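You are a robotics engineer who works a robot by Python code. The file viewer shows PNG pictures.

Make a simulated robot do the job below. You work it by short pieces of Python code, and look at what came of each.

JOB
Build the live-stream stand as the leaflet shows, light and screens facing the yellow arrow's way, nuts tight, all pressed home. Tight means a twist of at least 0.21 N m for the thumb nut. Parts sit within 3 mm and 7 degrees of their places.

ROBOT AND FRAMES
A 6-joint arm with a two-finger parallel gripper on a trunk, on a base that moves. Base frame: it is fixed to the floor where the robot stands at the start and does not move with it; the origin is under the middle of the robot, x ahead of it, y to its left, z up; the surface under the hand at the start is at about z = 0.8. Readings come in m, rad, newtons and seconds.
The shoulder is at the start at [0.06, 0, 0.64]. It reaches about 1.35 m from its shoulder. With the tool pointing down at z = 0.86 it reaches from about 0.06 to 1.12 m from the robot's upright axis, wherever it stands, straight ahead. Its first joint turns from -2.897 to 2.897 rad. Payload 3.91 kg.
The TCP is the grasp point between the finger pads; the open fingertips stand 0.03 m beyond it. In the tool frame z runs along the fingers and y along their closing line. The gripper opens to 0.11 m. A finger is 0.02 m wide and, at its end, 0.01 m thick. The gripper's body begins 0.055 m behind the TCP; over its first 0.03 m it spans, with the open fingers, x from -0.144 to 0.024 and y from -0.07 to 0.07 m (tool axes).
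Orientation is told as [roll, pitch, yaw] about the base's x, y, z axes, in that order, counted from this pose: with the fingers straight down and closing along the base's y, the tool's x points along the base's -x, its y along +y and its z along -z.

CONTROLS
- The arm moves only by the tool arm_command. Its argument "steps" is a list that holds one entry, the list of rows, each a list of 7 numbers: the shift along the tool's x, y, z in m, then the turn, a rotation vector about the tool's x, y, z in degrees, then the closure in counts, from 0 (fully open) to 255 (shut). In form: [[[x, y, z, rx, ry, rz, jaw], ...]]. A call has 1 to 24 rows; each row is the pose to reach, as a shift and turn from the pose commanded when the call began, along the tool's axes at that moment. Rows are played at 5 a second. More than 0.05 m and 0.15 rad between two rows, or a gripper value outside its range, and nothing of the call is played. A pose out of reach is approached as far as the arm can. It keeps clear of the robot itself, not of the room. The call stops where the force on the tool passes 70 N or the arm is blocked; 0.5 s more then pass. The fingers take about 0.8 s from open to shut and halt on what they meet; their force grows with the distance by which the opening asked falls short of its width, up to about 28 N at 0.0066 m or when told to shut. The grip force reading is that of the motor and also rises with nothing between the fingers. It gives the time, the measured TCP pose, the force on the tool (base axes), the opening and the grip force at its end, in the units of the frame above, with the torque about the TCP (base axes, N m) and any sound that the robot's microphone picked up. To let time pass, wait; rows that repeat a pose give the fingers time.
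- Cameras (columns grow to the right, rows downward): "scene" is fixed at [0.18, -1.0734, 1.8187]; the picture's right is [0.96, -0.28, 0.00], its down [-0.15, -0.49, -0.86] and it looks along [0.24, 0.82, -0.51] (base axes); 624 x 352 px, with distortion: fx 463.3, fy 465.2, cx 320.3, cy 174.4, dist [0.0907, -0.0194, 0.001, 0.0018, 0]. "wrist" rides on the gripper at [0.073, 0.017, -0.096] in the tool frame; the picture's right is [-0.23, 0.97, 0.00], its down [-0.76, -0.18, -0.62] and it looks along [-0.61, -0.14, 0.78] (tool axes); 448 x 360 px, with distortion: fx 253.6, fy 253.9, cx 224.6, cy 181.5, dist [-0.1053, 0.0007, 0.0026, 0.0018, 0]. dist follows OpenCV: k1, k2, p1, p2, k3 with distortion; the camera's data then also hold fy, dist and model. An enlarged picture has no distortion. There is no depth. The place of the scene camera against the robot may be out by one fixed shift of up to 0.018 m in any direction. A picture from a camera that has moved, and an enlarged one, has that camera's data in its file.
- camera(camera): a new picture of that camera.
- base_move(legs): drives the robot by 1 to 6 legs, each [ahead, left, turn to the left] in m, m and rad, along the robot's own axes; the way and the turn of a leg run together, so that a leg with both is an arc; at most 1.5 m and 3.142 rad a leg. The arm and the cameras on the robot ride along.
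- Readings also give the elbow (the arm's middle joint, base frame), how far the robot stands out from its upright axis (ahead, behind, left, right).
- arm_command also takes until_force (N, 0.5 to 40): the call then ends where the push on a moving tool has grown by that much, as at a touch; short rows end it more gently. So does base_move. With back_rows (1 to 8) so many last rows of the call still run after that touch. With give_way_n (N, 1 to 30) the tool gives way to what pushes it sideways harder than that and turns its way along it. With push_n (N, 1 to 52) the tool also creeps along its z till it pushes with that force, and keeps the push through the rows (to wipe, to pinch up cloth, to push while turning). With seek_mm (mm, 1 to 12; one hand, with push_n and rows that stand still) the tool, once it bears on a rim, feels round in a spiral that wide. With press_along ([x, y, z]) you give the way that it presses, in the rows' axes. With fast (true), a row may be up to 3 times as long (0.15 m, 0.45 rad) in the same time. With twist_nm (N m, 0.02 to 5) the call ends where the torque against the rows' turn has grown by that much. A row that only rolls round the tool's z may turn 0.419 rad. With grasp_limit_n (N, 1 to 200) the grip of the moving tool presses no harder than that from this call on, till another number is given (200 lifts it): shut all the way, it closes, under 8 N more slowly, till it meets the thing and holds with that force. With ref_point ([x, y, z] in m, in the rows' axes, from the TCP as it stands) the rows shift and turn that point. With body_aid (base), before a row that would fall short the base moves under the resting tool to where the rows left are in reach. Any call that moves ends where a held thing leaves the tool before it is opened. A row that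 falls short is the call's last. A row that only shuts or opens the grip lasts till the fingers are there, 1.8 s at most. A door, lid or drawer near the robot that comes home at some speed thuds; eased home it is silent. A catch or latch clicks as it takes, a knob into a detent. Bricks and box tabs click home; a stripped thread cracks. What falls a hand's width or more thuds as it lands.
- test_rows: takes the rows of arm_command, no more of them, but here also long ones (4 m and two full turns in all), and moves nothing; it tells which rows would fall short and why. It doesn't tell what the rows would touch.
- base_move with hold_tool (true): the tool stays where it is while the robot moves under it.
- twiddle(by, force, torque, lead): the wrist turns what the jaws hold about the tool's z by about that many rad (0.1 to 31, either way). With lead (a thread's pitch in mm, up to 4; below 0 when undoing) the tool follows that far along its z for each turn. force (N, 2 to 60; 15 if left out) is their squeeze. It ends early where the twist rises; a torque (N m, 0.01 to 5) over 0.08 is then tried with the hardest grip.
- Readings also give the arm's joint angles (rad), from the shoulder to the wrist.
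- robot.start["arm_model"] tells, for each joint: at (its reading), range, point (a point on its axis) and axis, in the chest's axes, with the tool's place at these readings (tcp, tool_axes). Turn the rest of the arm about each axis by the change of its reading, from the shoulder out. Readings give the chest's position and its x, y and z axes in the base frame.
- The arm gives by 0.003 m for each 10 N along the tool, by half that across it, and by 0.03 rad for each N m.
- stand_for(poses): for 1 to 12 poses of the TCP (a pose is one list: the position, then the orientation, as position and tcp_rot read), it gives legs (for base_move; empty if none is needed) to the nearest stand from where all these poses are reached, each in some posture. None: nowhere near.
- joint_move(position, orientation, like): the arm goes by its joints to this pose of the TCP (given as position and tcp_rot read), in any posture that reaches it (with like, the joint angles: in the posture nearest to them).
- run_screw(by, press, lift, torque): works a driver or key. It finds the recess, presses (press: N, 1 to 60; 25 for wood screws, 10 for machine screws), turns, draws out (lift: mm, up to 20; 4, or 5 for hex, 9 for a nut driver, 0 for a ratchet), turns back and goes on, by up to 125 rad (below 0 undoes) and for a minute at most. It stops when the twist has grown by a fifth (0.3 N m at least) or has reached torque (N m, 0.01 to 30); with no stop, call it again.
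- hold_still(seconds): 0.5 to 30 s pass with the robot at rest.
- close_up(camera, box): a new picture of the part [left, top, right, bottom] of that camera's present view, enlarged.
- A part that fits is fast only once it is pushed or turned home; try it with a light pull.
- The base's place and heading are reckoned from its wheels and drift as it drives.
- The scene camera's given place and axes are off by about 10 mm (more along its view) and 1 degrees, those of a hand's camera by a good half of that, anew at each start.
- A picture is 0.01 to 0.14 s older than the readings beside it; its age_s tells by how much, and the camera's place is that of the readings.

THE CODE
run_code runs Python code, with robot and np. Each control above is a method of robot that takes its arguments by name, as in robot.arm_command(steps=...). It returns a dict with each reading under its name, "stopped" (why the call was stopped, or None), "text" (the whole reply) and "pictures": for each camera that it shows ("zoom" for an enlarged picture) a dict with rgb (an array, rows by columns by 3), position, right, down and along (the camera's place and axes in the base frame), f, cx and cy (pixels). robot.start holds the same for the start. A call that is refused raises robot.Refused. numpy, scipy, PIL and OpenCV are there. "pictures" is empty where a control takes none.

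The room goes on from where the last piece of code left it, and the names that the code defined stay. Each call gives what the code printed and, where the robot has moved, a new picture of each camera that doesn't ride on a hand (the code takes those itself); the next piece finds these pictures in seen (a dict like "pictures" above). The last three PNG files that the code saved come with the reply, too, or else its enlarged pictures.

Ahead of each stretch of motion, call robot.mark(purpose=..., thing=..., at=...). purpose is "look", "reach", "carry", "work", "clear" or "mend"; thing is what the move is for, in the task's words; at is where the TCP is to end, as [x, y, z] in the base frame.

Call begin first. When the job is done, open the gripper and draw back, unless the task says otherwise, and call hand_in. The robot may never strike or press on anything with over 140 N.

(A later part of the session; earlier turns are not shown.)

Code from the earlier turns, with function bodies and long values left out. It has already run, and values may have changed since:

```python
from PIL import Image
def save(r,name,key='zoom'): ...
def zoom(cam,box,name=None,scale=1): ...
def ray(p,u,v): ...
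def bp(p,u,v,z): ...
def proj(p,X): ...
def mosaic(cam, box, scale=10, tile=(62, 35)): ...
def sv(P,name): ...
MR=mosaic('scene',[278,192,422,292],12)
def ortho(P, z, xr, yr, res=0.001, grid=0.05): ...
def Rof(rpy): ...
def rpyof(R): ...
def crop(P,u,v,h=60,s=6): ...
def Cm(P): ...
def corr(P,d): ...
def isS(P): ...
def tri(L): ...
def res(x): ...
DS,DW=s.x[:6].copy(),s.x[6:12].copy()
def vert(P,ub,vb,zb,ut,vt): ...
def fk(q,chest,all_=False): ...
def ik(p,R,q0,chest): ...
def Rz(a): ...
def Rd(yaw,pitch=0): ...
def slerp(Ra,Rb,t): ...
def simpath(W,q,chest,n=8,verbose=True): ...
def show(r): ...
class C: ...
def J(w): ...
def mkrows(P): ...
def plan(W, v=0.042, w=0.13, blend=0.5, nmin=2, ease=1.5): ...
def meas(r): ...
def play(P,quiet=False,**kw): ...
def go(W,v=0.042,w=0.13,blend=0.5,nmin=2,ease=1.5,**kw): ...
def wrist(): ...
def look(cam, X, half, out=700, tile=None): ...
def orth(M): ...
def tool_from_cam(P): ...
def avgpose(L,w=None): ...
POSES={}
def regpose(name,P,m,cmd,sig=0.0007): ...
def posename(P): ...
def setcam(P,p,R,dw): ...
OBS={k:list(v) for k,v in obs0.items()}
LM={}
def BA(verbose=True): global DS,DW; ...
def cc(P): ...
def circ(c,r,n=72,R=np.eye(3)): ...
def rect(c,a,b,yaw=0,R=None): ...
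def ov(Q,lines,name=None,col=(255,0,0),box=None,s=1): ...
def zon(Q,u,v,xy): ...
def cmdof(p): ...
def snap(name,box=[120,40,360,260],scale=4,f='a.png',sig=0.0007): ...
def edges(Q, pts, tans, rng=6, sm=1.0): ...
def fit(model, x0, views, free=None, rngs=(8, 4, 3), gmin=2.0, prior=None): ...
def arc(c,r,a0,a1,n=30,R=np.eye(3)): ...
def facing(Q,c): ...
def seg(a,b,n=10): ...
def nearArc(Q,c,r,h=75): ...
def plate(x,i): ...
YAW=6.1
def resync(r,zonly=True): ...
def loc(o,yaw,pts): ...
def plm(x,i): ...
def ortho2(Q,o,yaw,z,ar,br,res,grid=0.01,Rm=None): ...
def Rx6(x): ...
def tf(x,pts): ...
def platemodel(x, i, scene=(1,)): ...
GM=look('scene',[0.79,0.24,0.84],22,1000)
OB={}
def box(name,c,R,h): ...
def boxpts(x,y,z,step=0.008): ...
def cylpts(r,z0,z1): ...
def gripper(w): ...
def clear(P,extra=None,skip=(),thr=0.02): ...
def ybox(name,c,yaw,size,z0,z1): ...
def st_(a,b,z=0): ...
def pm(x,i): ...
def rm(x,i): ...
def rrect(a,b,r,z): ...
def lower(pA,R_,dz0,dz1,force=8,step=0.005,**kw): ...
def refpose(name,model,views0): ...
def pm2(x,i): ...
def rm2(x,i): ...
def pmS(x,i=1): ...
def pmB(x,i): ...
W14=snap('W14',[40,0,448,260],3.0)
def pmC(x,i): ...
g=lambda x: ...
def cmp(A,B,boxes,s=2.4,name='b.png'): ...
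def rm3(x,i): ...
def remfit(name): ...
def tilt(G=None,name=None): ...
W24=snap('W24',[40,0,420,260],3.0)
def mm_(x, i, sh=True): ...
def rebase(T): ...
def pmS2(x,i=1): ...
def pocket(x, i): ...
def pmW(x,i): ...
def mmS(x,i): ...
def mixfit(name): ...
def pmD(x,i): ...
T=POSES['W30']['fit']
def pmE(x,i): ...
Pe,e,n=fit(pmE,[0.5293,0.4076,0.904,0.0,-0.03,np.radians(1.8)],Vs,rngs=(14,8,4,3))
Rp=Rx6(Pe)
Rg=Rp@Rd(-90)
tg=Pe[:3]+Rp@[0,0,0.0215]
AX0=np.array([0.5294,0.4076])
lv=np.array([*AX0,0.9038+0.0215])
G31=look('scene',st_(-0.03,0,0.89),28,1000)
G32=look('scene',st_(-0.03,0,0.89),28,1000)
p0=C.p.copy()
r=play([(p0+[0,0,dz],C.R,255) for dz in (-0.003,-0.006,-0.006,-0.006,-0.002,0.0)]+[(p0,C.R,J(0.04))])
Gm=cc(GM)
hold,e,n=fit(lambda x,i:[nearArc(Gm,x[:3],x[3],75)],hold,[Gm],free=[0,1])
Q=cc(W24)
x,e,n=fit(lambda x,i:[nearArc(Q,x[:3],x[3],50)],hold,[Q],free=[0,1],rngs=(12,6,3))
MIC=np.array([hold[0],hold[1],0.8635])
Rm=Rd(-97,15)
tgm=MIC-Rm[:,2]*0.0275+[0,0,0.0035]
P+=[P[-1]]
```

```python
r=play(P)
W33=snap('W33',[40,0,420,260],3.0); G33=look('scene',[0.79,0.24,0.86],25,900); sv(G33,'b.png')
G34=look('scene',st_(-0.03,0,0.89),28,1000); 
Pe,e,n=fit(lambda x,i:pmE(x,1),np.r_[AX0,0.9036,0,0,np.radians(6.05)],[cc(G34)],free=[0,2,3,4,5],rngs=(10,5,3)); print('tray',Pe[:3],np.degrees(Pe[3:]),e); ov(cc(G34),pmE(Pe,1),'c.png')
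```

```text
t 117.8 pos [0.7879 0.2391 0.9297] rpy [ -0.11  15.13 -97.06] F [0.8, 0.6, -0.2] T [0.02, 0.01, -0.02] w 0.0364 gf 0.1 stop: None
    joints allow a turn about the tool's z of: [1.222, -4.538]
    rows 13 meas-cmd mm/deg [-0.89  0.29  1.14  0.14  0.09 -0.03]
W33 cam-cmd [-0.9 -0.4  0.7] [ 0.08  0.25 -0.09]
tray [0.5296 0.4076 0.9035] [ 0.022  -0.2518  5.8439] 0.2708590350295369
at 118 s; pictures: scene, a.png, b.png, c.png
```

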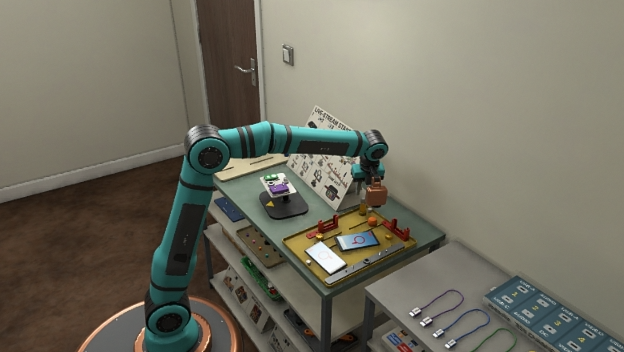

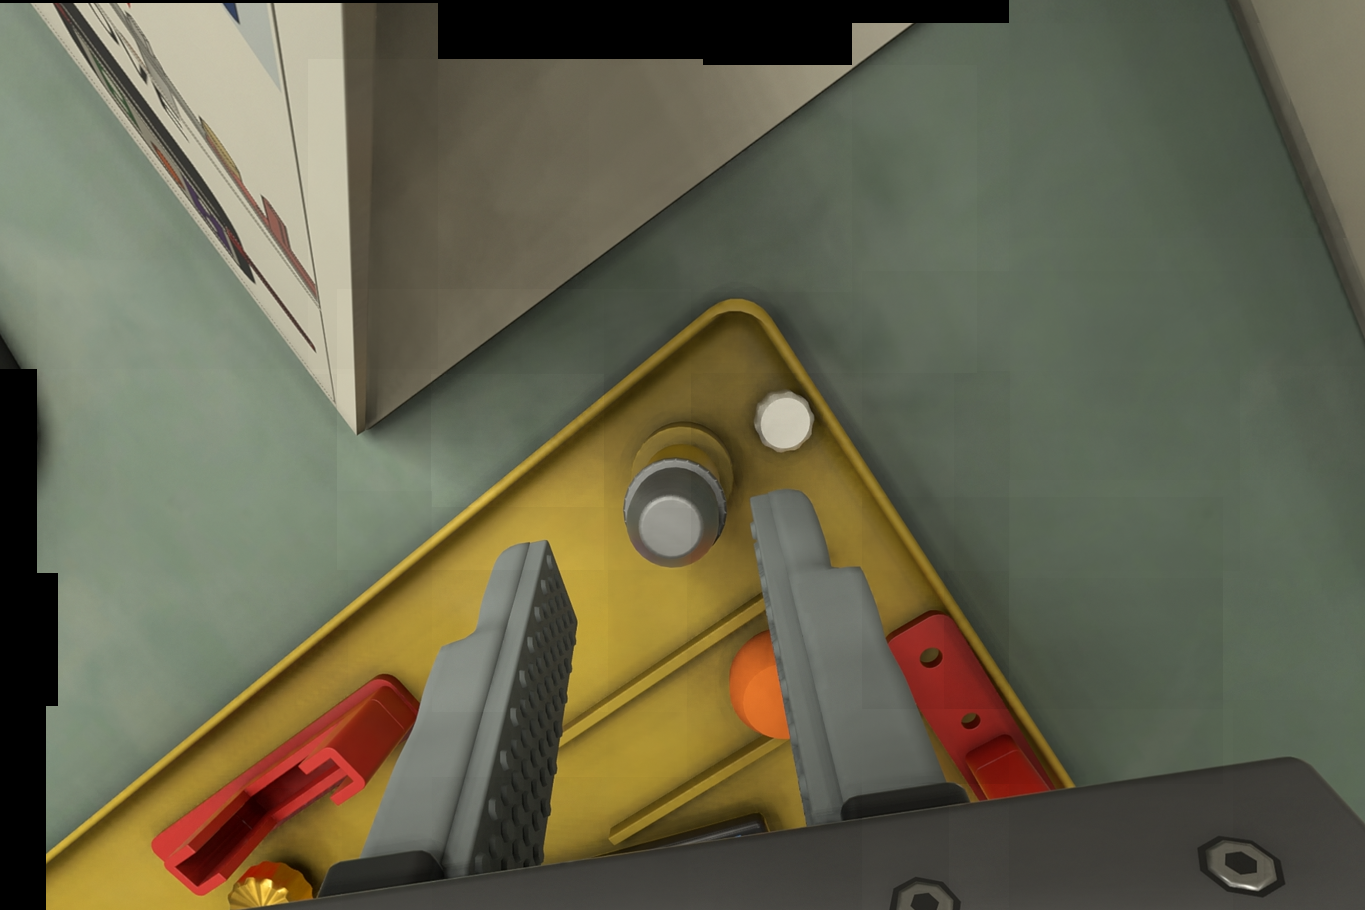

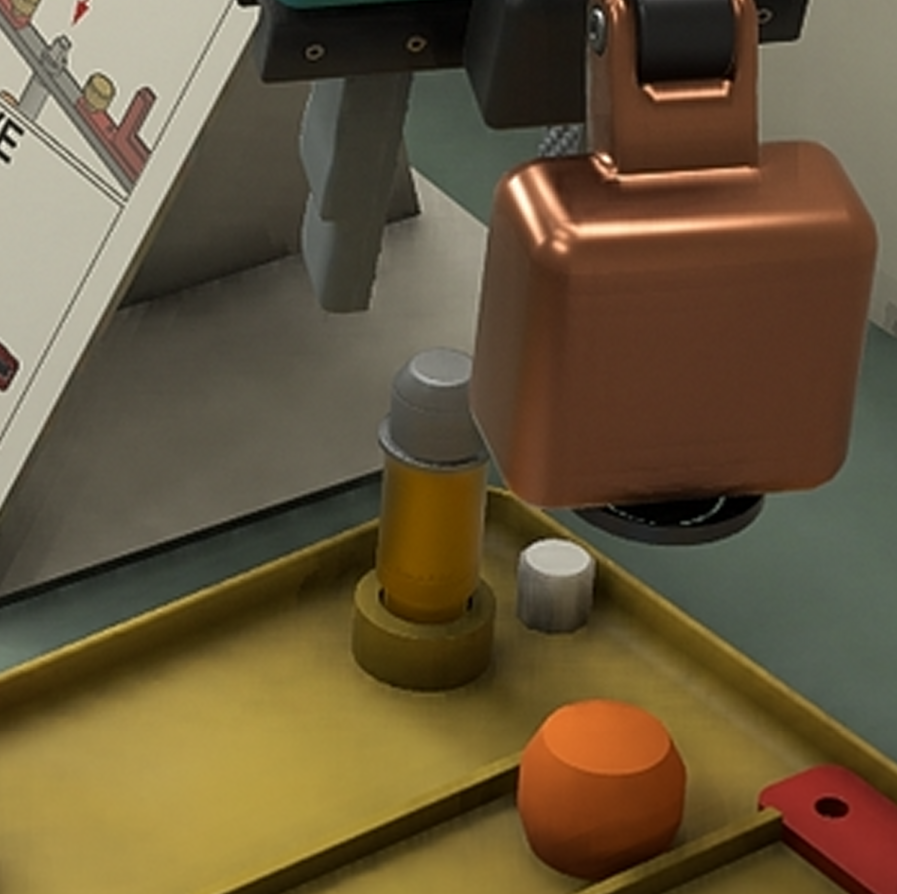

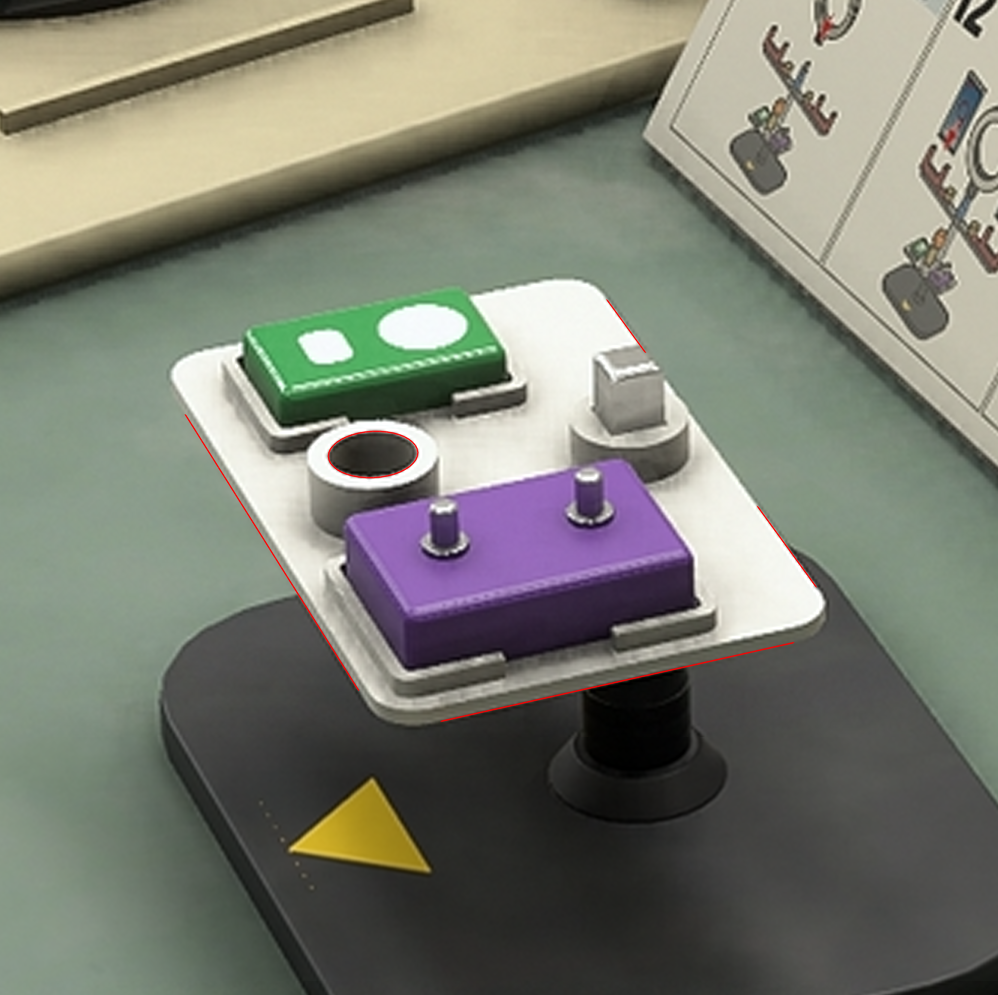

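```python
OBS['mic']=[(W33,671,526),(G33,440,367),(GM,504,294)]; OBS['kn1']=[(W33,785,421),(G33,558,557),(GM,648,535)]; OBS['cr2h']+=[(W33,931,657),(G33,831,806)]; OBS['l3']+=[(W33,335,401)]
OBS['cr2h2']=[(W33,970,720),(MR,1342,412),(W14,1333,824)]
BA(False); print(DS,DW)
for n in ['mic','kn1','cr2h','cr2h2','spig','foam']: print(n,LM[n])
T=POSES['W33']['fit']; print(T[0]-C.p,np.degrees(rpyof(T[1])))
rebase(T)
MIC=np.array([LM['mic'][0],LM['mic'][1],0.8635]); tgm=MIC-Rm[:,2]*0.0275+[0,0,0.0035]+[0,0,LM['mic'][2]-0.8765]
r=play(plan([(tgm+[0,0,0.018],Rm,J(0.034)),(tgm,None,None)],v=0.018)+[(tgm,Rm,J(0.034)),(tgm,Rm,255)])
W34=snap('W34',[140,40,340,220],5); G34=look('scene',[0.79,0.24,0.86],25,900); sv(G34,'b.png')
```

```text
[-0.0009 -0.0002 -0.0189  0.0111  0.0275 -0.0019] [ 0.0005 -0.0004 -0.      0.0113  0.0034 -0.0016]
mic [0.7903 0.2473 0.8754]
kn1 [0.8232 0.2529 0.817 ]
cr2h [0.8476 0.165  0.8076]
cr2h2 [0.8555 0.1381 0.8077]
spig [0.5296 0.4076 0.8337]
foam [0.7993 0.1755 0.8283]
[-0.0008 -0.      0.0008] [ -0.1905  15.0912 -97.0899]
t 119.5 pos [0.7886 0.239  0.8939] rpy [  0.    15.07 -97.06] F [0.4, -0.3, 0.4] T [0.03, -0.05, -0.04] w 0.0196 gf 27.7 stop: None
    mean force: [0.07, 0.01, 0.11] | joints allow a turn about the tool's z of: [1.222, -4.538]
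    rows 6 meas-cmd mm/deg [-0.8  -1.28  1.47  0.07 -0.01 -0.06]
W34 cam-cmd [ 0.9 -1.9  0.5] [0.06 0.04 0.04]
at 120 s; pictures: scene, a.png, b.png
```

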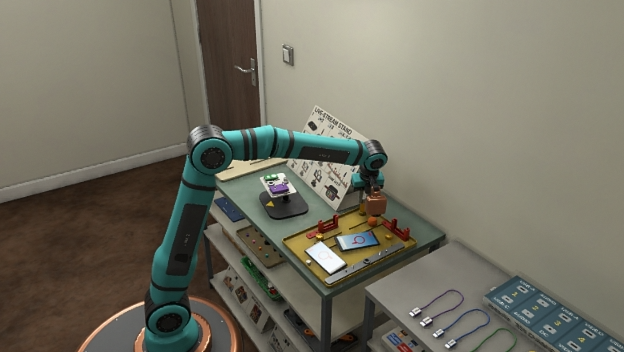

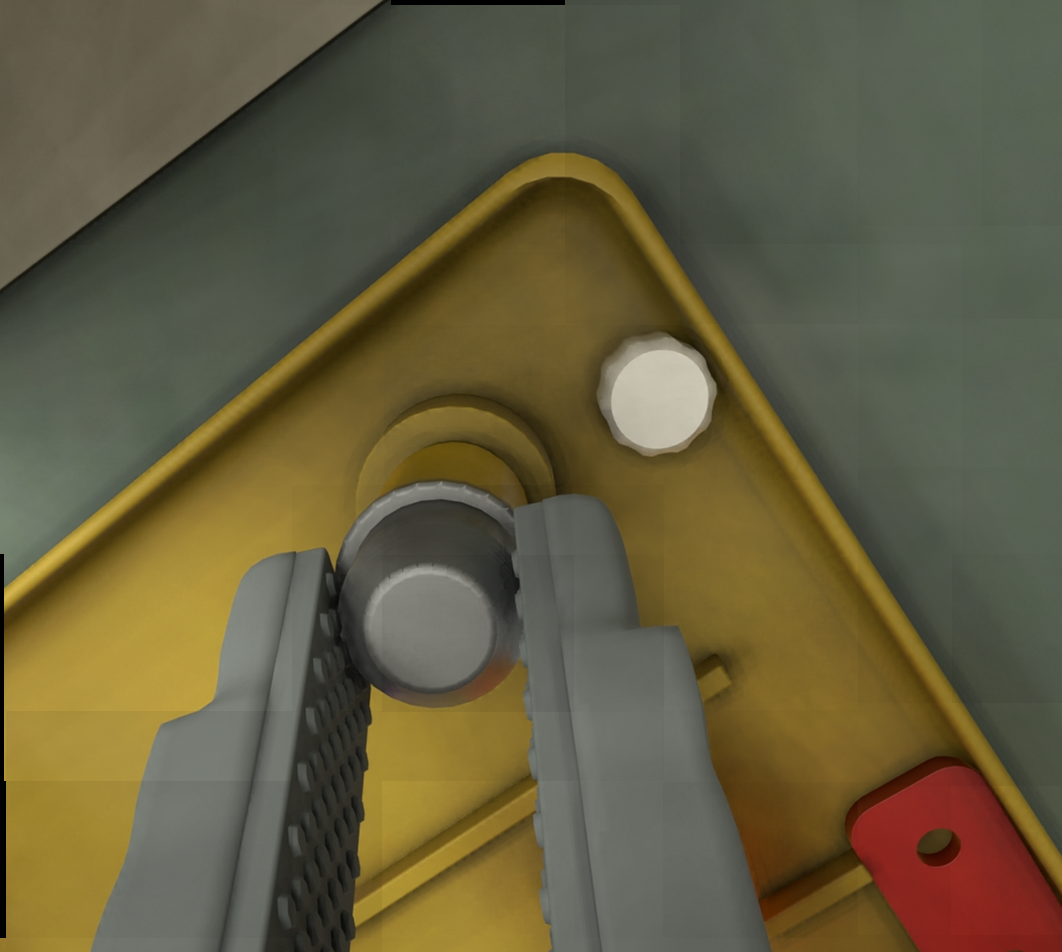

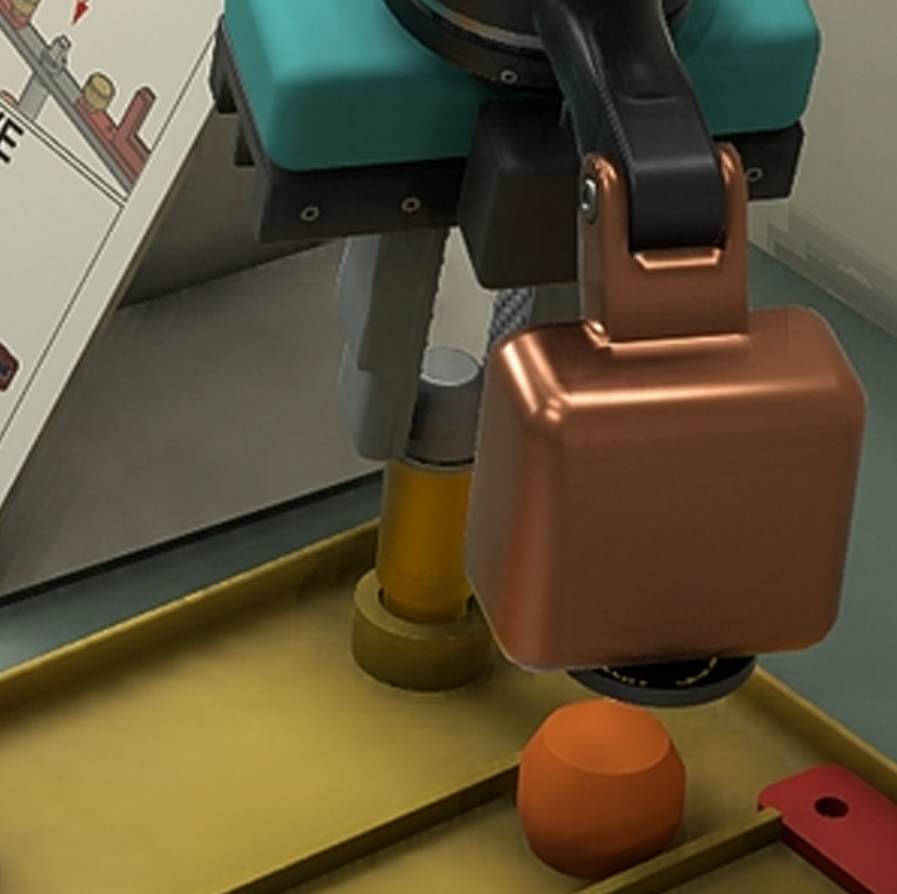

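```python
T=(POSES['W34']['p'],POSES['W34']['R']); POSES.pop('W34')
micb=T[1].T@(np.array([LM['mic'][0],LM['mic'][1]-0.0007,0.804])-T[0]); mica=T[1].T@np.array([0,0,1.]); print(micb,mica)
sock=tf(Pe,[[-0.058,0,0.004]])[0]; print(sock)
R2=Rd(6,15); hv=sock+[0,0,0.009]-R2@micb
robot.mark(purpose='carry',thing='microphone',at=list(hv-[0,0,0.023]))
p0=C.p.copy()
held=np.vstack([micb+mica*h+circ([0,0,0],0.011,8) for h in np.linspace(0,0.07,6)])
P=plan([(p0+[0,0,0.035],None,None),([0.72,0.195,0.99],Rd(-88,15),None),([0.56,0.27,1.04],Rd(-25,15),None),(hv+[0,-0.005,0.03],R2,None),(hv,None,None)],blend=0.5,w=0.146); P+=[P[-1]]
OB.pop('mic0'); clear(P,extra={'w':0.02,'held':held},thr=0.03)
r=play(P)
W35=snap('W35',[100,0,400,240],4); G35=look('scene',st_(-0.045,0,0.92),25,1000); sv(G35,'b.png')
```

```text
[-0.0155 -0.0001  0.0884] [ 0.2599 -0.0004 -0.9656]
[0.4719 0.4017 0.9073]
rows 18 clear: {'cam-leaflet': (18, 0), 'held-table': (10, 0), 'held-plate': (19, 16), 'held-remote': (23, 16), 'held-mixer': (14, 15)}
   end q [-0.5  -0.08  1.79  0.1   1.67  0.39] max step 0.12 err 0.0000 margin 0.29
t 123.7 pos [0.4793 0.4018 1.0045] rpy [ 0.29 15.07  5.9 ] F [1.2, 0.9, -1.1] T [-0.03, -0.05, 0.03] w 0.0196 gf 28.0 stop: None
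    joints allow a turn about the tool's z of: [2.618, -3.316]
    rows 18 meas-cmd mm/deg [-0.45 -0.86 -1.21  0.27  0.1  -0.17]
W35 cam-cmd [ 0.5 -1.1 -1.5] [ 0.27  0.09 -0.19]
at 124 s; pictures: scene, a.png, b.png
```

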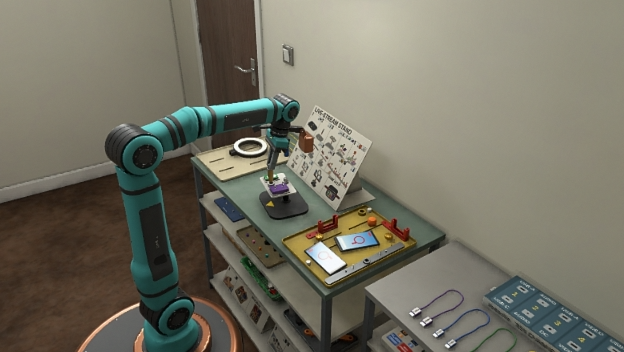

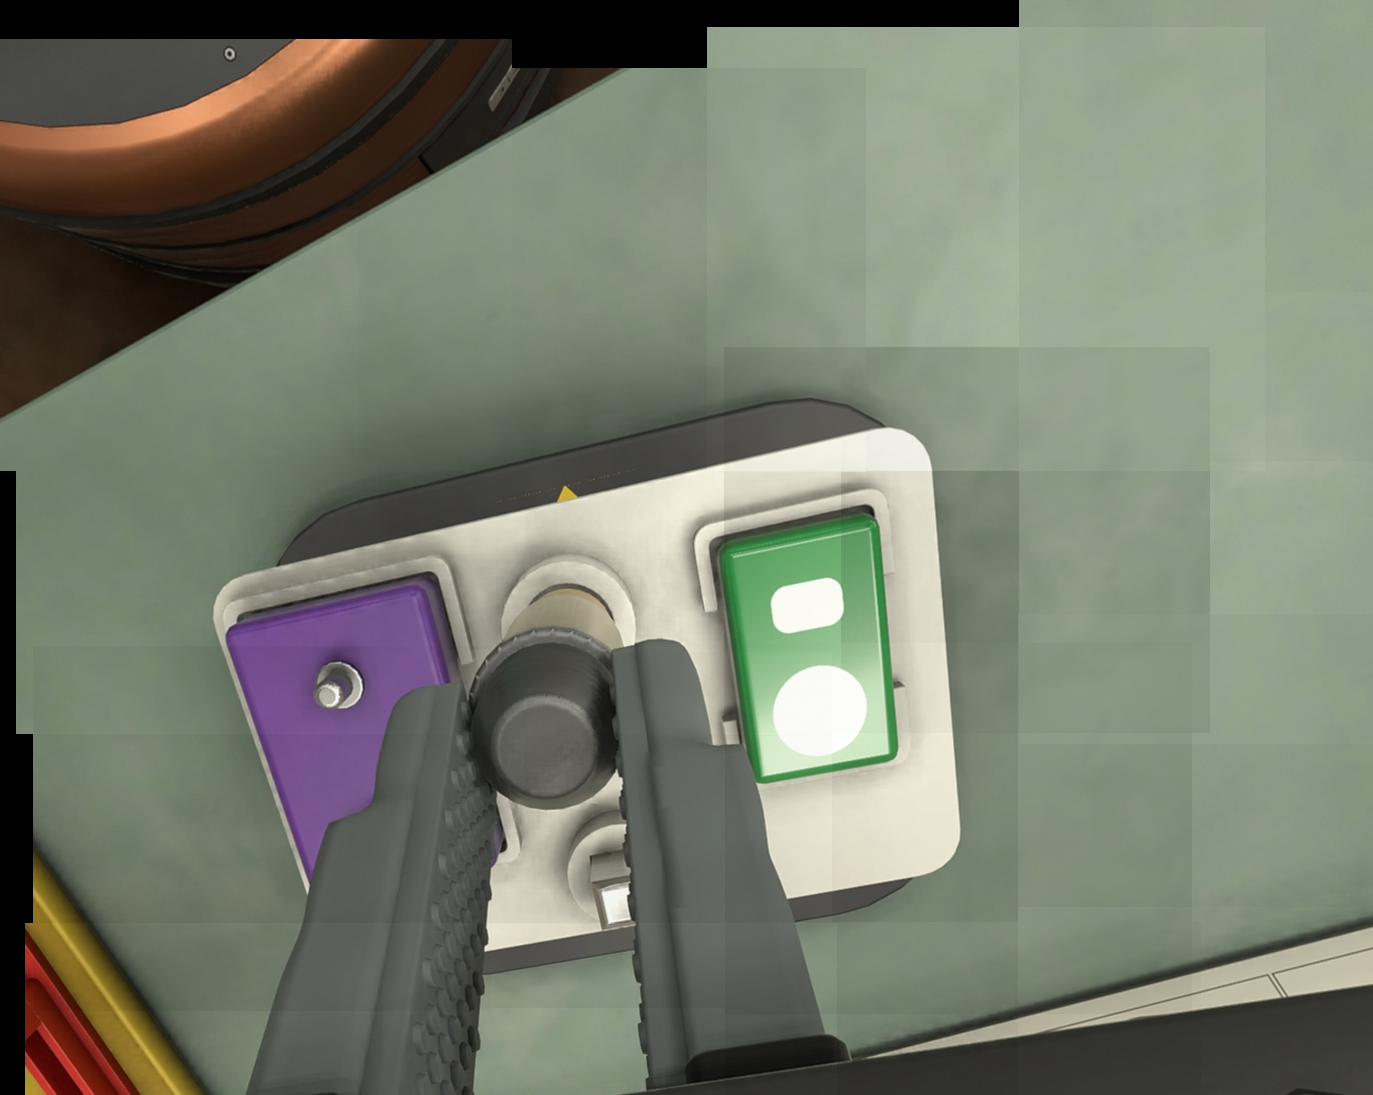

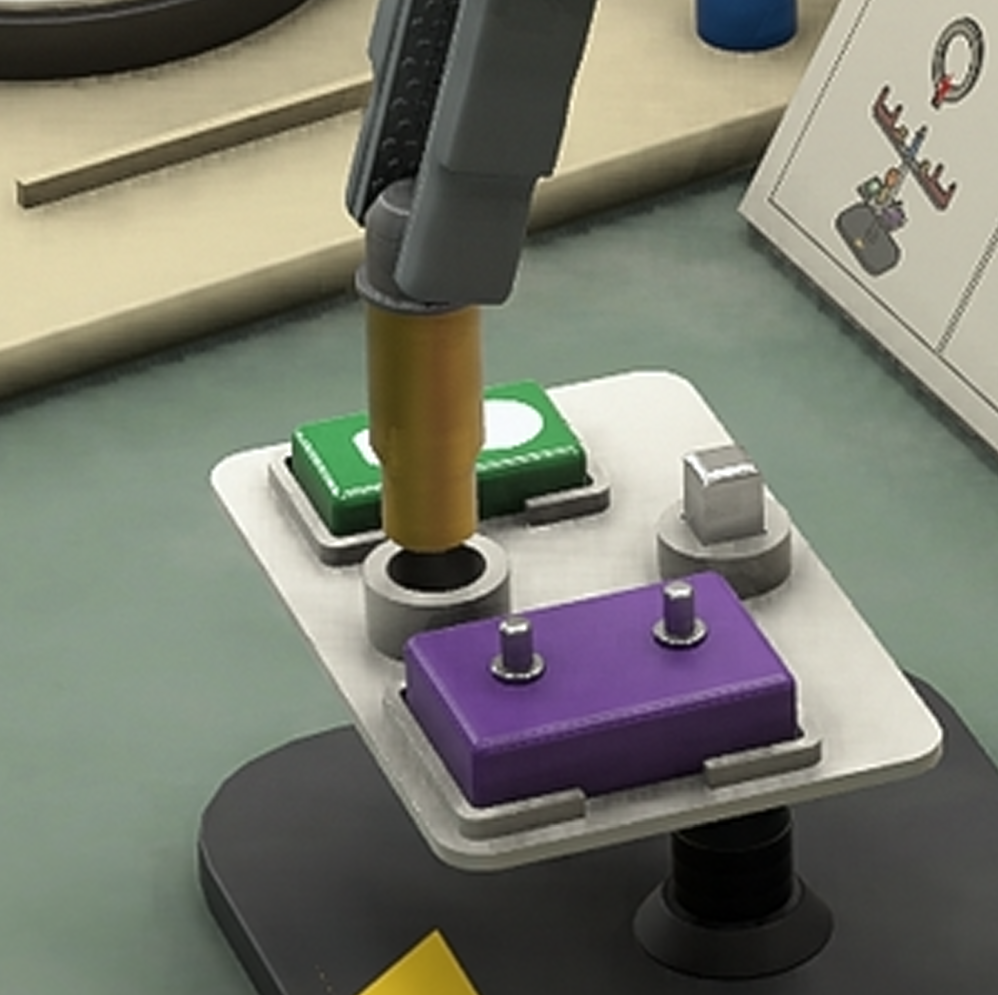

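```python
Qw=cc(W35); Qs=cc(G35); T=(POSES['W35']['p'],POSES['W35']['R']); POSES.pop('W35')
def pmF(x,i):
    L=[seg([-0.082,-0.06,-0.01],[-0.082,0.06,-0.01],30),seg([0.018,0.035,-0.01],[0.018,0.06,-0.01],12),seg([-0.068,-0.0777,-0.01],[-0.03,-0.0777,-0.01],15),seg([-0.068,0.0777,-0.01],[0.005,0.0777,-0.01],25)]
    return [tf(x,l) for l in L]
Pw,e,n=fit(pmF,Pe,[Qw],free=[0,1,2,5],rngs=(10,5,3)); print('tray by wrist',Pw[:3],np.degrees(Pw[5]),e)
sw,e,n=fit(lambda x,i:[arc(x[:3],x[3],90,270,30)],[*tf(Pw,[[-0.058,0,0.004]])[0],0.014],[Qw],free=[0,1,3],rngs=(5,2.5)); print('boss by wrist',sw,e)
b0=T[0]+T[1]@micb
mw,e,n=fit(lambda x,i:[arc(x[:3],x[3],120,240,30)],[*(b0+[0,0,0.02]),0.0105],[Qw],free=[0,1],rngs=(6,3)); print('shoulder by wrist',mw,e)
tw,e,n=fit(lambda x,i:[arc(x[:3],x[3],0,360,40)],[*(b0+[0,0,0.0714]),0.0062],[Qw],free=[0,1,3],rngs=(8,4)); print('top by wrist',tw,e)
ss,e,n=fit(lambda x,i:[arc(x[:3],x[3],150,390,30)],[*sock,0.0095],[Qs],free=[0,2,3],rngs=(5,2.5)); print('socket by scene',ss,e)
def cylS(Q,c,r,z0,z1,n=10):
    a=np.radians(facing(Q,c)); t=np.array([-np.sin(a),np.cos(a),0])
    return [seg(np.array([c[0],c[1],z0])+s*r*t,np.array([c[0],c[1],z1])+s*r*t,n) for s in(-1,1)]
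bs_,e,n=fit(lambda x,i:[nearArc(Qs,x[:3],x[3],75)]+cylS(Qs,x[:3],x[3],x[2]+0.002,x[2]+0.014),[*b0,0.009],[Qs],free=[0,2,3],rngs=(8,4,2.5)); print('foot by scene',bs_,e,b0)
us,e,n=fit(lambda x,i:cylS(Qs,x[:3],x[3],x[2]-0.01,x[2]),[*(b0+[0,0,0.05]),0.0105],[Qs],free=[0,3],rngs=(8,4,2.5)); print('upper by scene',us,e)
ov(Qw,[circ(sw[:3],sw[3]),circ(mw[:3],mw[3]),circ(tw[:3],tw[3])],'a.png',box=[430,520,700,830],s=3)
```

```text
tray by wrist [0.5293 0.4069 0.9025] 5.812755640122351 0.24391252105133118
boss by wrist [0.4719 0.4004 0.9062 0.0139] 0.24869925746153473
shoulder by wrist [0.4705 0.4008 0.935  0.0105] 0.5111713872884636
top by wrist [0.4717 0.4009 0.9864 0.007 ] 0.6810846181807672
socket by scene [0.4718 0.4017 0.9074 0.0095] 0.2289103048470535
foot by scene [0.4709 0.4011 0.9167 0.009 ] 0.7904148201319499 [0.4718 0.4011 0.915 ]
upper by scene [0.4711 0.4011 0.965  0.0105] 0.528118360025509
at 124 s; pictures: a.png
```

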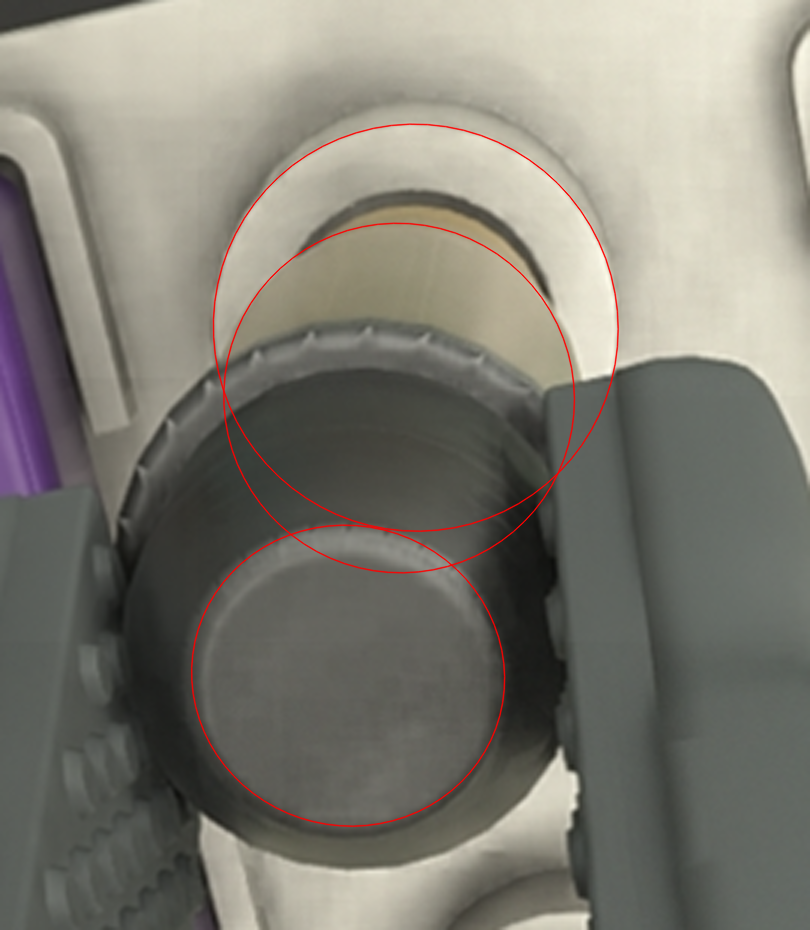

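```python
pA=C.p+[0.0006,-0.0004,0]
r=play([(pA+[0,0,-z],C.R,255) for z in [0.003,0.006,0.0075,0.009,0.0105,0.012,0.014,0.016,0.018,0.02,0.0215,0.023,0.0245,0.026]],until_force=2.5)
if r['stopped']: print(resync(r,False))
G36=look('scene',st_(-0.045,0,0.92),25,1000); sv(G36,'b.png')
W=mosaic('wrist',[190,100,290,200],8); sv(W,'a.png')
```

```text
t 127.5 pos [0.4803 0.4012 0.9818] rpy [ 0.23 15.18  5.79] F [-2.3, -1.3, 0.5] T [-0.02, 0.03, 0.02] w 0.0196 gf 27.6 stop: stopped in row 14: the force on the tool changed by as much as was asked; the commanded pose now lies on the row's line, as far along as the tool got
    joints allow a turn about the tool's z of: [2.618, -3.316] | heard: snap | stopped in row 14: the force on the tool changed by as much as was asked; the commanded pose now lies on the row's line, as far along as the tool got
    rows 14 meas-cmd mm/deg [-0.05 -1.06  2.09  0.2   0.21 -0.27]
[0.4803 0.4014 0.9817]
at 128 s; pictures: scene, b.png, a.png
```

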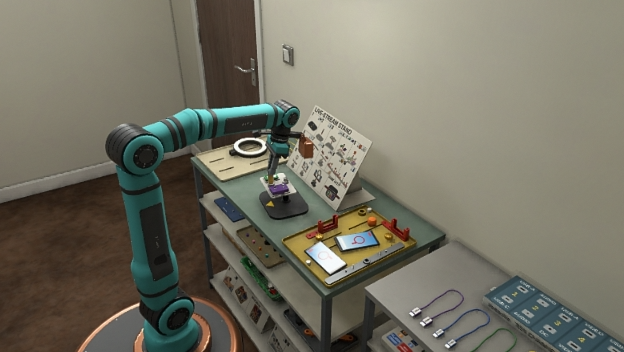

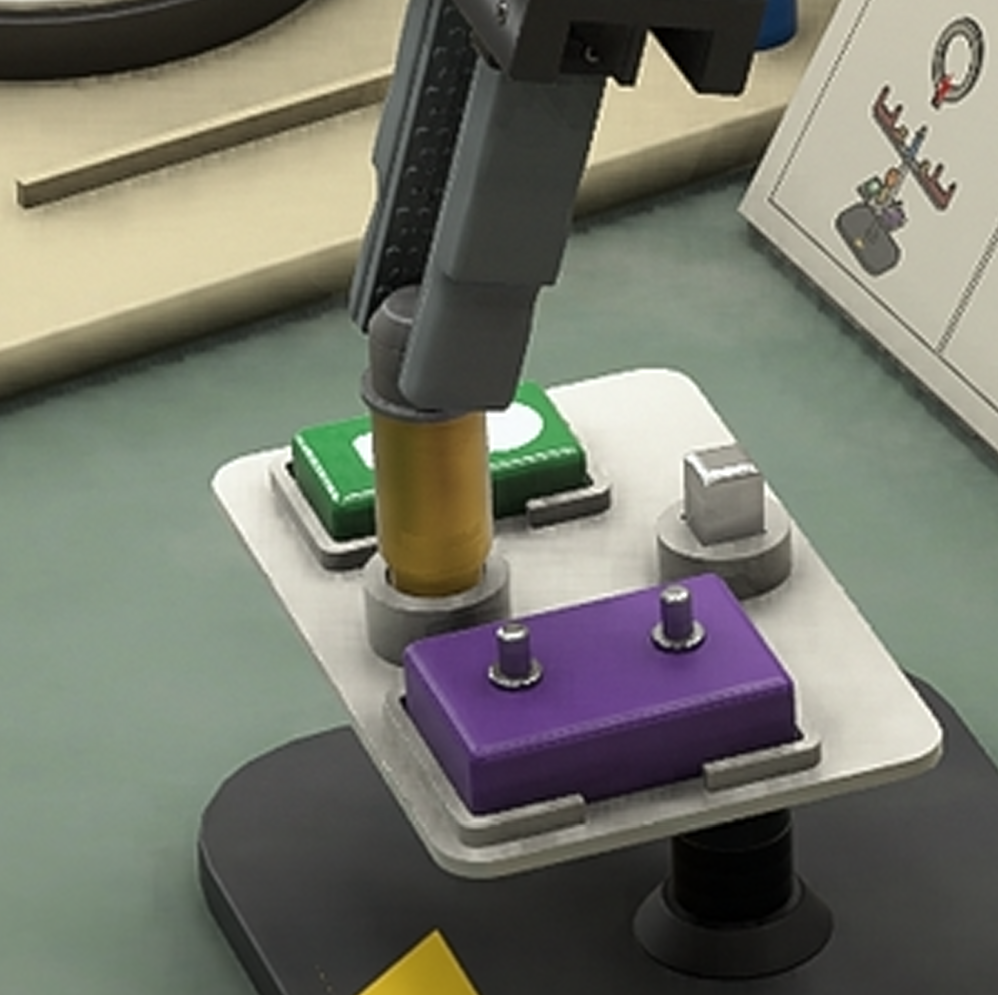

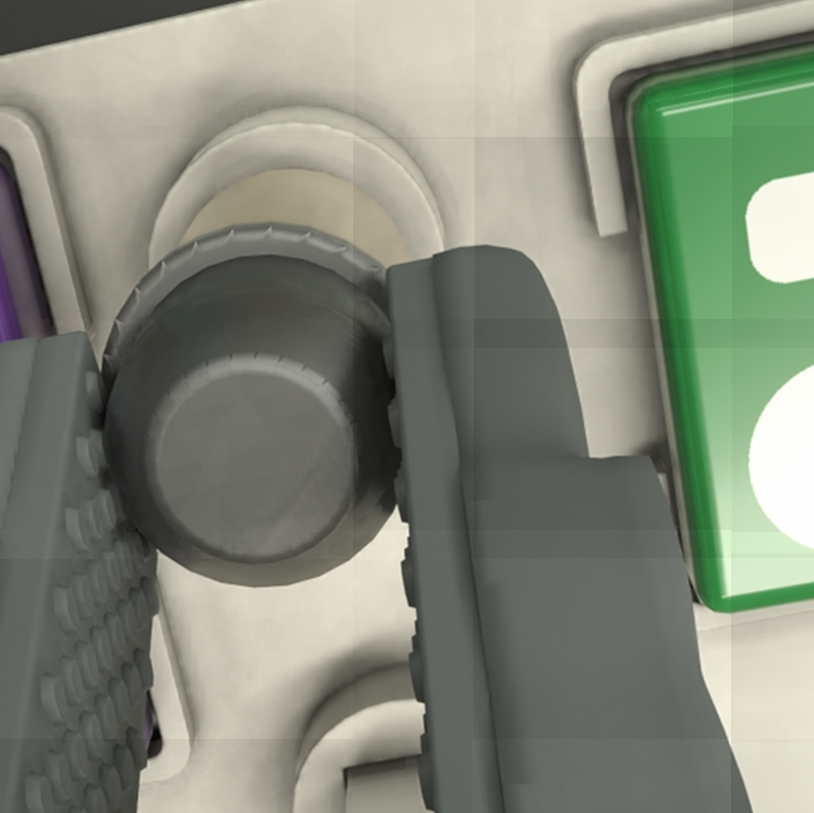

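```python
robot.mark(purpose='work',thing='microphone',at=list(C.p))
p0=C.p.copy()
r=play([(p0+[0,0,dz],C.R,255) for dz in (0.001,0.002,0.002,0.002,0.002)])
def traypose(x0=None,name=None):
    G=look('scene',st_(-0.03,0,0.9),30,1000)
    def m(x,i):
        L=[seg([0.018,-0.065,-0.01],[0.018,-0.03,-0.01],15),seg([0.018,0.065,-0.01],[0.018,0.045,-0.01],10),seg([-0.07,-0.0777,-0.014],[0.008,-0.0777,-0.014],25),seg([-0.082,0.06,-0.014],[-0.082,-0.06,-0.014],30),seg([-0.005,0.0777,-0.01],[0.008,0.0777,-0.01],6),seg([-0.072,0.0777,-0.01],[-0.066,0.0777,-0.01],4)]
        return [tf(x,l) for l in L]
    x,e,n=fit(m,Pe if x0 is None else x0,[cc(G)],free=[0,3,4,5],rngs=(12,6,3)); print('tray',x[:3],np.degrees(x[3:]),e)
    if name: ov(cc(G),m(x,0),name)
    return x
Pc=traypose(name='b.png')
```

```text
t 128.6 pos [0.4806 0.4002 0.9822] rpy [ 0.34 15.3   5.73] F [-2.3, -0.1, -1.0] T [0.0, 0.13, 0.03] w 0.0196 gf 27.9 stop: None
    mean force: [-1.68, 0.0, -1.85] | joints allow a turn about the tool's z of: [2.618, -3.316]
    rows 5 meas-cmd mm/deg [-0.04 -1.41 -1.49  0.3   0.33 -0.36]
tray [0.5298 0.4076 0.9035] [ 0.3673 -0.0898  5.8063] 0.28627536164791784
at 129 s; pictures: scene, b.png
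```

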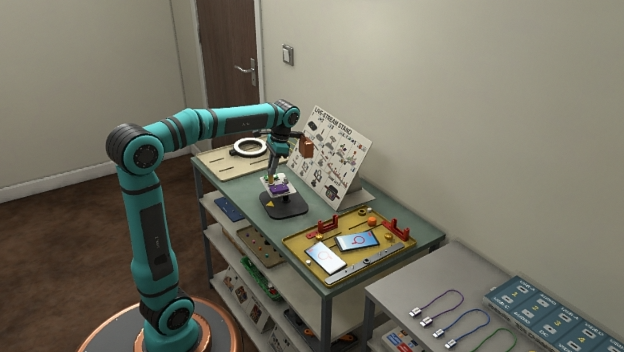

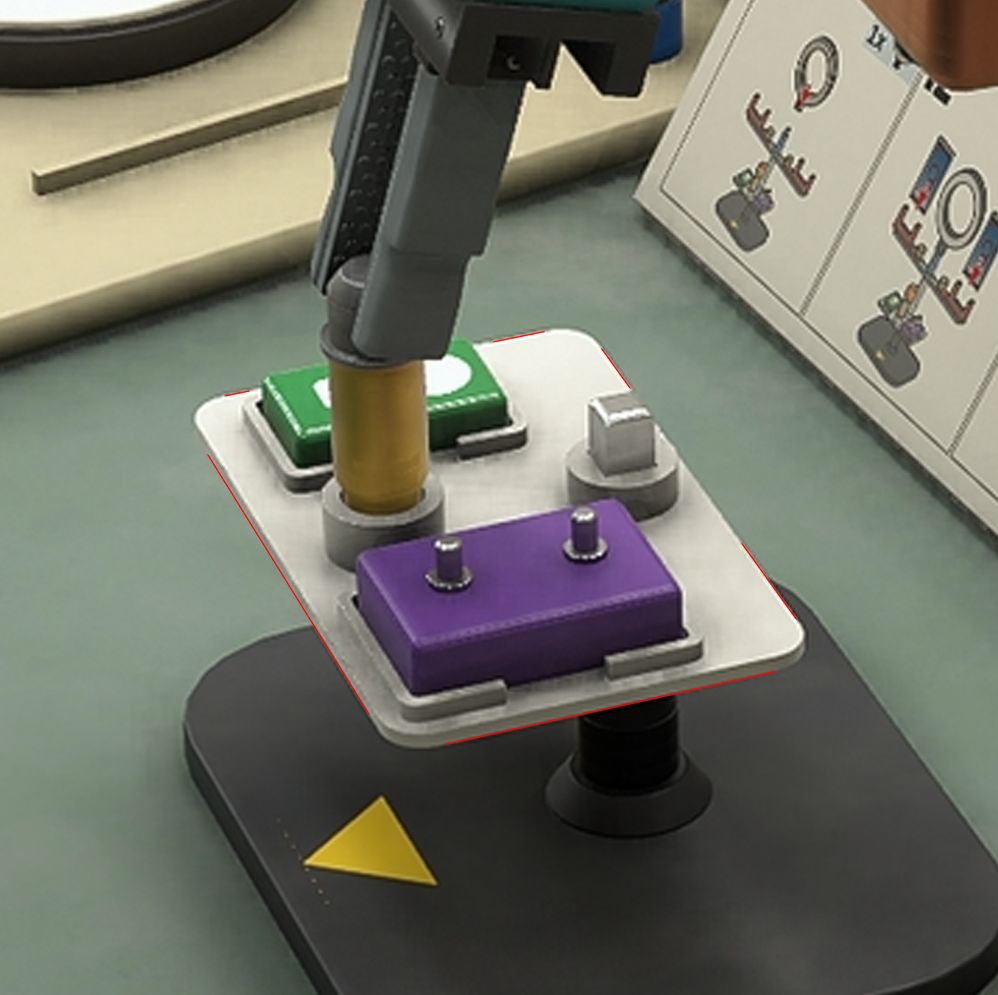

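```python
resync(r,False); p0=C.p.copy()
ybox('mic',st_(-0.058,0),YAW,(0.023,0.023),0.894,0.966)
robot.mark(purpose='clear',thing='microphone',at=list(p0+[0,0,0.03]))
play([(p0-[0,0,0.0005],C.R,J(0.034))],quiet=True)
rp=tf(Pc,[[-0.038,0.0477,0.003]])[0]
robot.mark(purpose='work',thing='green remote',at=[rp[0],rp[1],rp[2]+0.03])
P=plan([(p0+[0.006,0,0.03],None,None),([rp[0],rp[1],1.005],Rd(5.8),J(0.023)),([rp[0],rp[1],rp[2]+0.0335],None,None)],blend=0.4,v=0.035)
clear(P[1:],skip=['remote']); r=play(P)
p1=C.p.copy()
r=play([(p1-[0,0,z],C.R,C.jaw) for z in np.arange(0.0015,0.0125,0.001)],until_force=3.2)
if r['stopped']: print(resync(r,False))
Pc=traypose(name='b.png')
```

```text
rows 6 clear: {'fingers-plate': (16, 5), 'fingers-black': (19, 5), 'fingers-mic': (9, 3)}
   end q [-0.61 -0.09  1.91 -0.    1.33  0.5 ] max step 0.10 err 0.0000 margin 0.36
t 131.2 pos [0.4863 0.4533 0.9391] rpy [0.   0.23 5.9 ] F [0.6, 0.2, -0.5] T [0.02, -0.02, 0.02] w 0.0234 gf 0.0 stop: None
    joints allow a turn about the tool's z of: [2.443, -3.491]
    rows 7 meas-cmd mm/deg [-0.84  2.11 -1.18 -0.02  0.23  0.1 ]
t 133.2 pos [0.4867 0.4531 0.9352] rpy [0.   0.11 5.9 ] F [0.6, 0.4, 1.6] T [0.01, -0.06, 0.03] w 0.0234 gf 0.6 stop: stopped in row 8: the force on the tool changed by as much as was asked; the commanded pose now lies on the row's line, as far along as the tool got
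    joints allow a turn about the tool's z of: [2.443, -3.491] | stopped in row 8: the force on the tool changed by as much as was asked; the commanded pose now lies on the row's line, as far along as the tool got
    rows 11 meas-cmd mm/deg [-0.44  1.91  6.42 -0.01  0.11  0.1 ]
[0.4873 0.453  0.9352]
tray [0.5298 0.4076 0.9035] [-0.3727 -1.024   5.8479] 0.8068649808368481
at 133 s; pictures: scene, b.png
```

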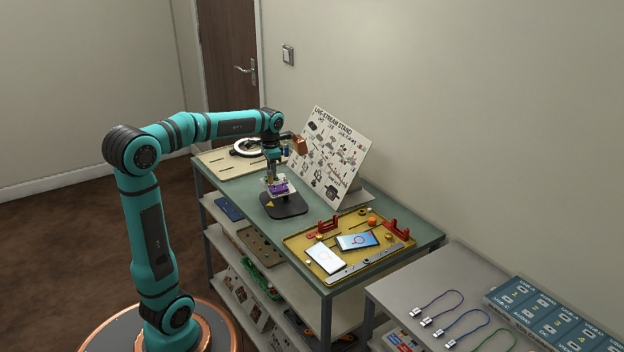

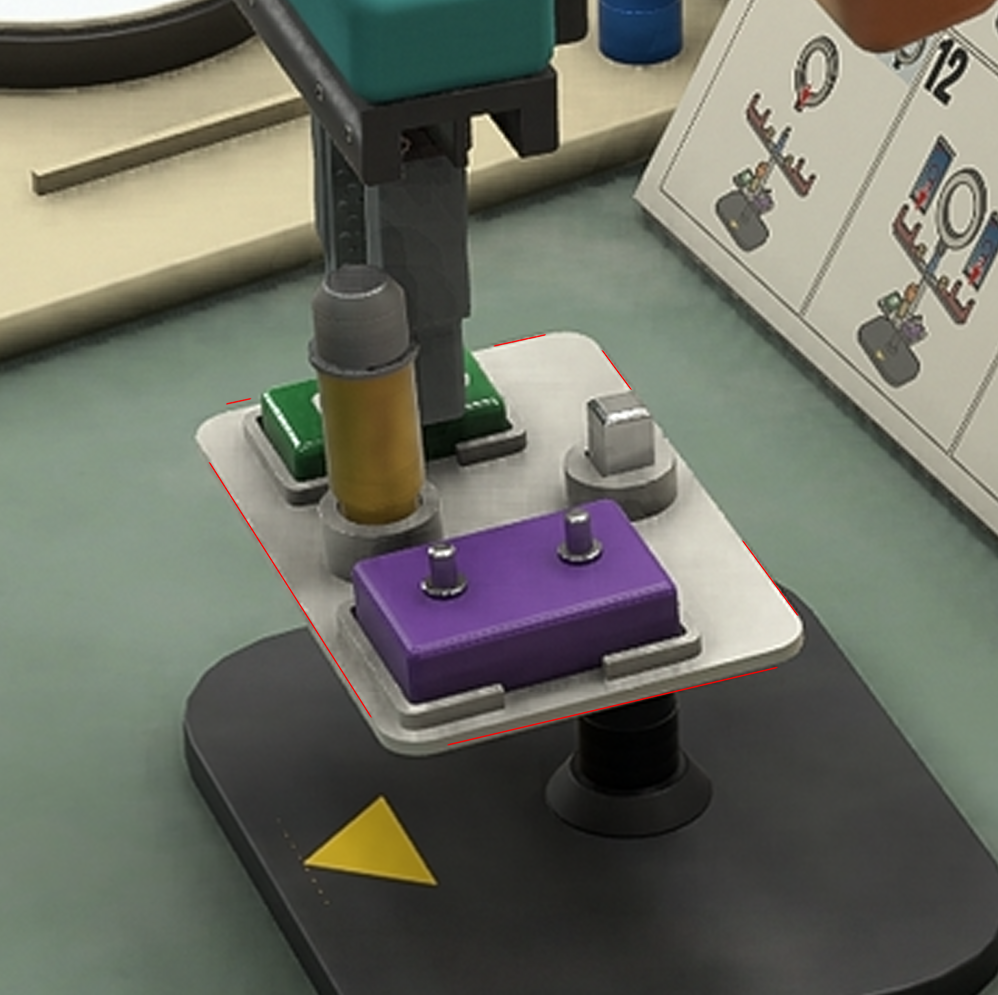

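```python
K1=LM['kn1'].copy(); Q=cc(W34)
Image.fromarray(ortho2(cc(W33),K1,np.radians(17.8),0.812,(-0.055,0.03),(-0.035,0.045),0.0001,grid=0.005)).save('a.png')
ybox('holder',LM['mic'],18,(0.03,0.03),0.8,0.8174)
def knobpose(K,yaw,pitch,roll,back=0.002,ztip=0.8085):
    R=Rof(np.radians([roll,pitch,yaw])); tip=np.array([K[0],K[1],ztip])-Rz(np.radians(yaw))[:,0]*back
    return tip-R[:,2]*0.03,R
for pi_,ro in [(-12,0),(-12,3),(-16,0),(-16,3),(-20,0),(-12,5)]:
    p,R=knobpose(K1,17.8,pi_,ro); print(pi_,ro,R[:,2]); clear([(p+[0,0,0.03],R,J(0.026)),(p,R,J(0.026))],thr=0.03,skip=['table'])
```

```text
-12 0 [ 0.198   0.0636 -0.9781]
rows 2 clear: {'body-leaflet': (9, 0), 'wrist-leaflet': (12, 1), 'fingers-holder': (4, 1)}
   end q [-0.12  0.27  1.68  0.05  0.99 -0.21] max step 0.71 err 0.0000 margin 0.89
-12 3 [ 0.1817  0.1133 -0.9768]
rows 2 clear: {'body-leaflet': (15, 0), 'wrist-leaflet': (21, 1), 'fingers-holder': (4, 1)}
   end q [-0.11  0.28  1.67  0.11  1.   -0.26] max step 0.76 err 0.0000 margin 0.89
-16 0 [ 0.2624  0.0843 -0.9613]
rows 2 clear: {'body-leaflet': (9, 0), 'wrist-leaflet': (22, 1), 'fingers-holder': (3, 1)}
   end q [-0.12  0.25  1.72  0.07  0.9  -0.23] max step 0.73 err 0.0000 margin 0.85
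-16 3 [ 0.2461  0.134  -0.9599]
rows 2 clear: {'body-leaflet': (15, 0), 'wrist-leaflet': (29, 1), 'fingers-holder': (3, 1)}
   end q [-0.1   0.26  1.71  0.14  0.92 -0.29] max step 0.78 err 0.0000 margin 0.85
-20 0 [ 0.3256  0.1046 -0.9397]
rows 2 clear: {'body-leaflet': (10, 0), 'housing-leaflet': (27, 0), 'fingers-holder': (2, 1)}
   end q [-0.11  0.23  1.76  0.09  0.82 -0.25] max step 0.75 err 0.0000 margin 0.81
-12 5 [ 0.1706  0.1463 -0.9744]
rows 2 clear: {'body-leaflet': (19, 0), 'wrist-leaflet': (28, 1), 'fingers-holder': (4, 1)}
   end q [-0.09  0.28  1.67  0.15  1.01 -0.29] max step 0.79 err 0.0000 margin 0.90
at 133 s; pictures: a.png
```

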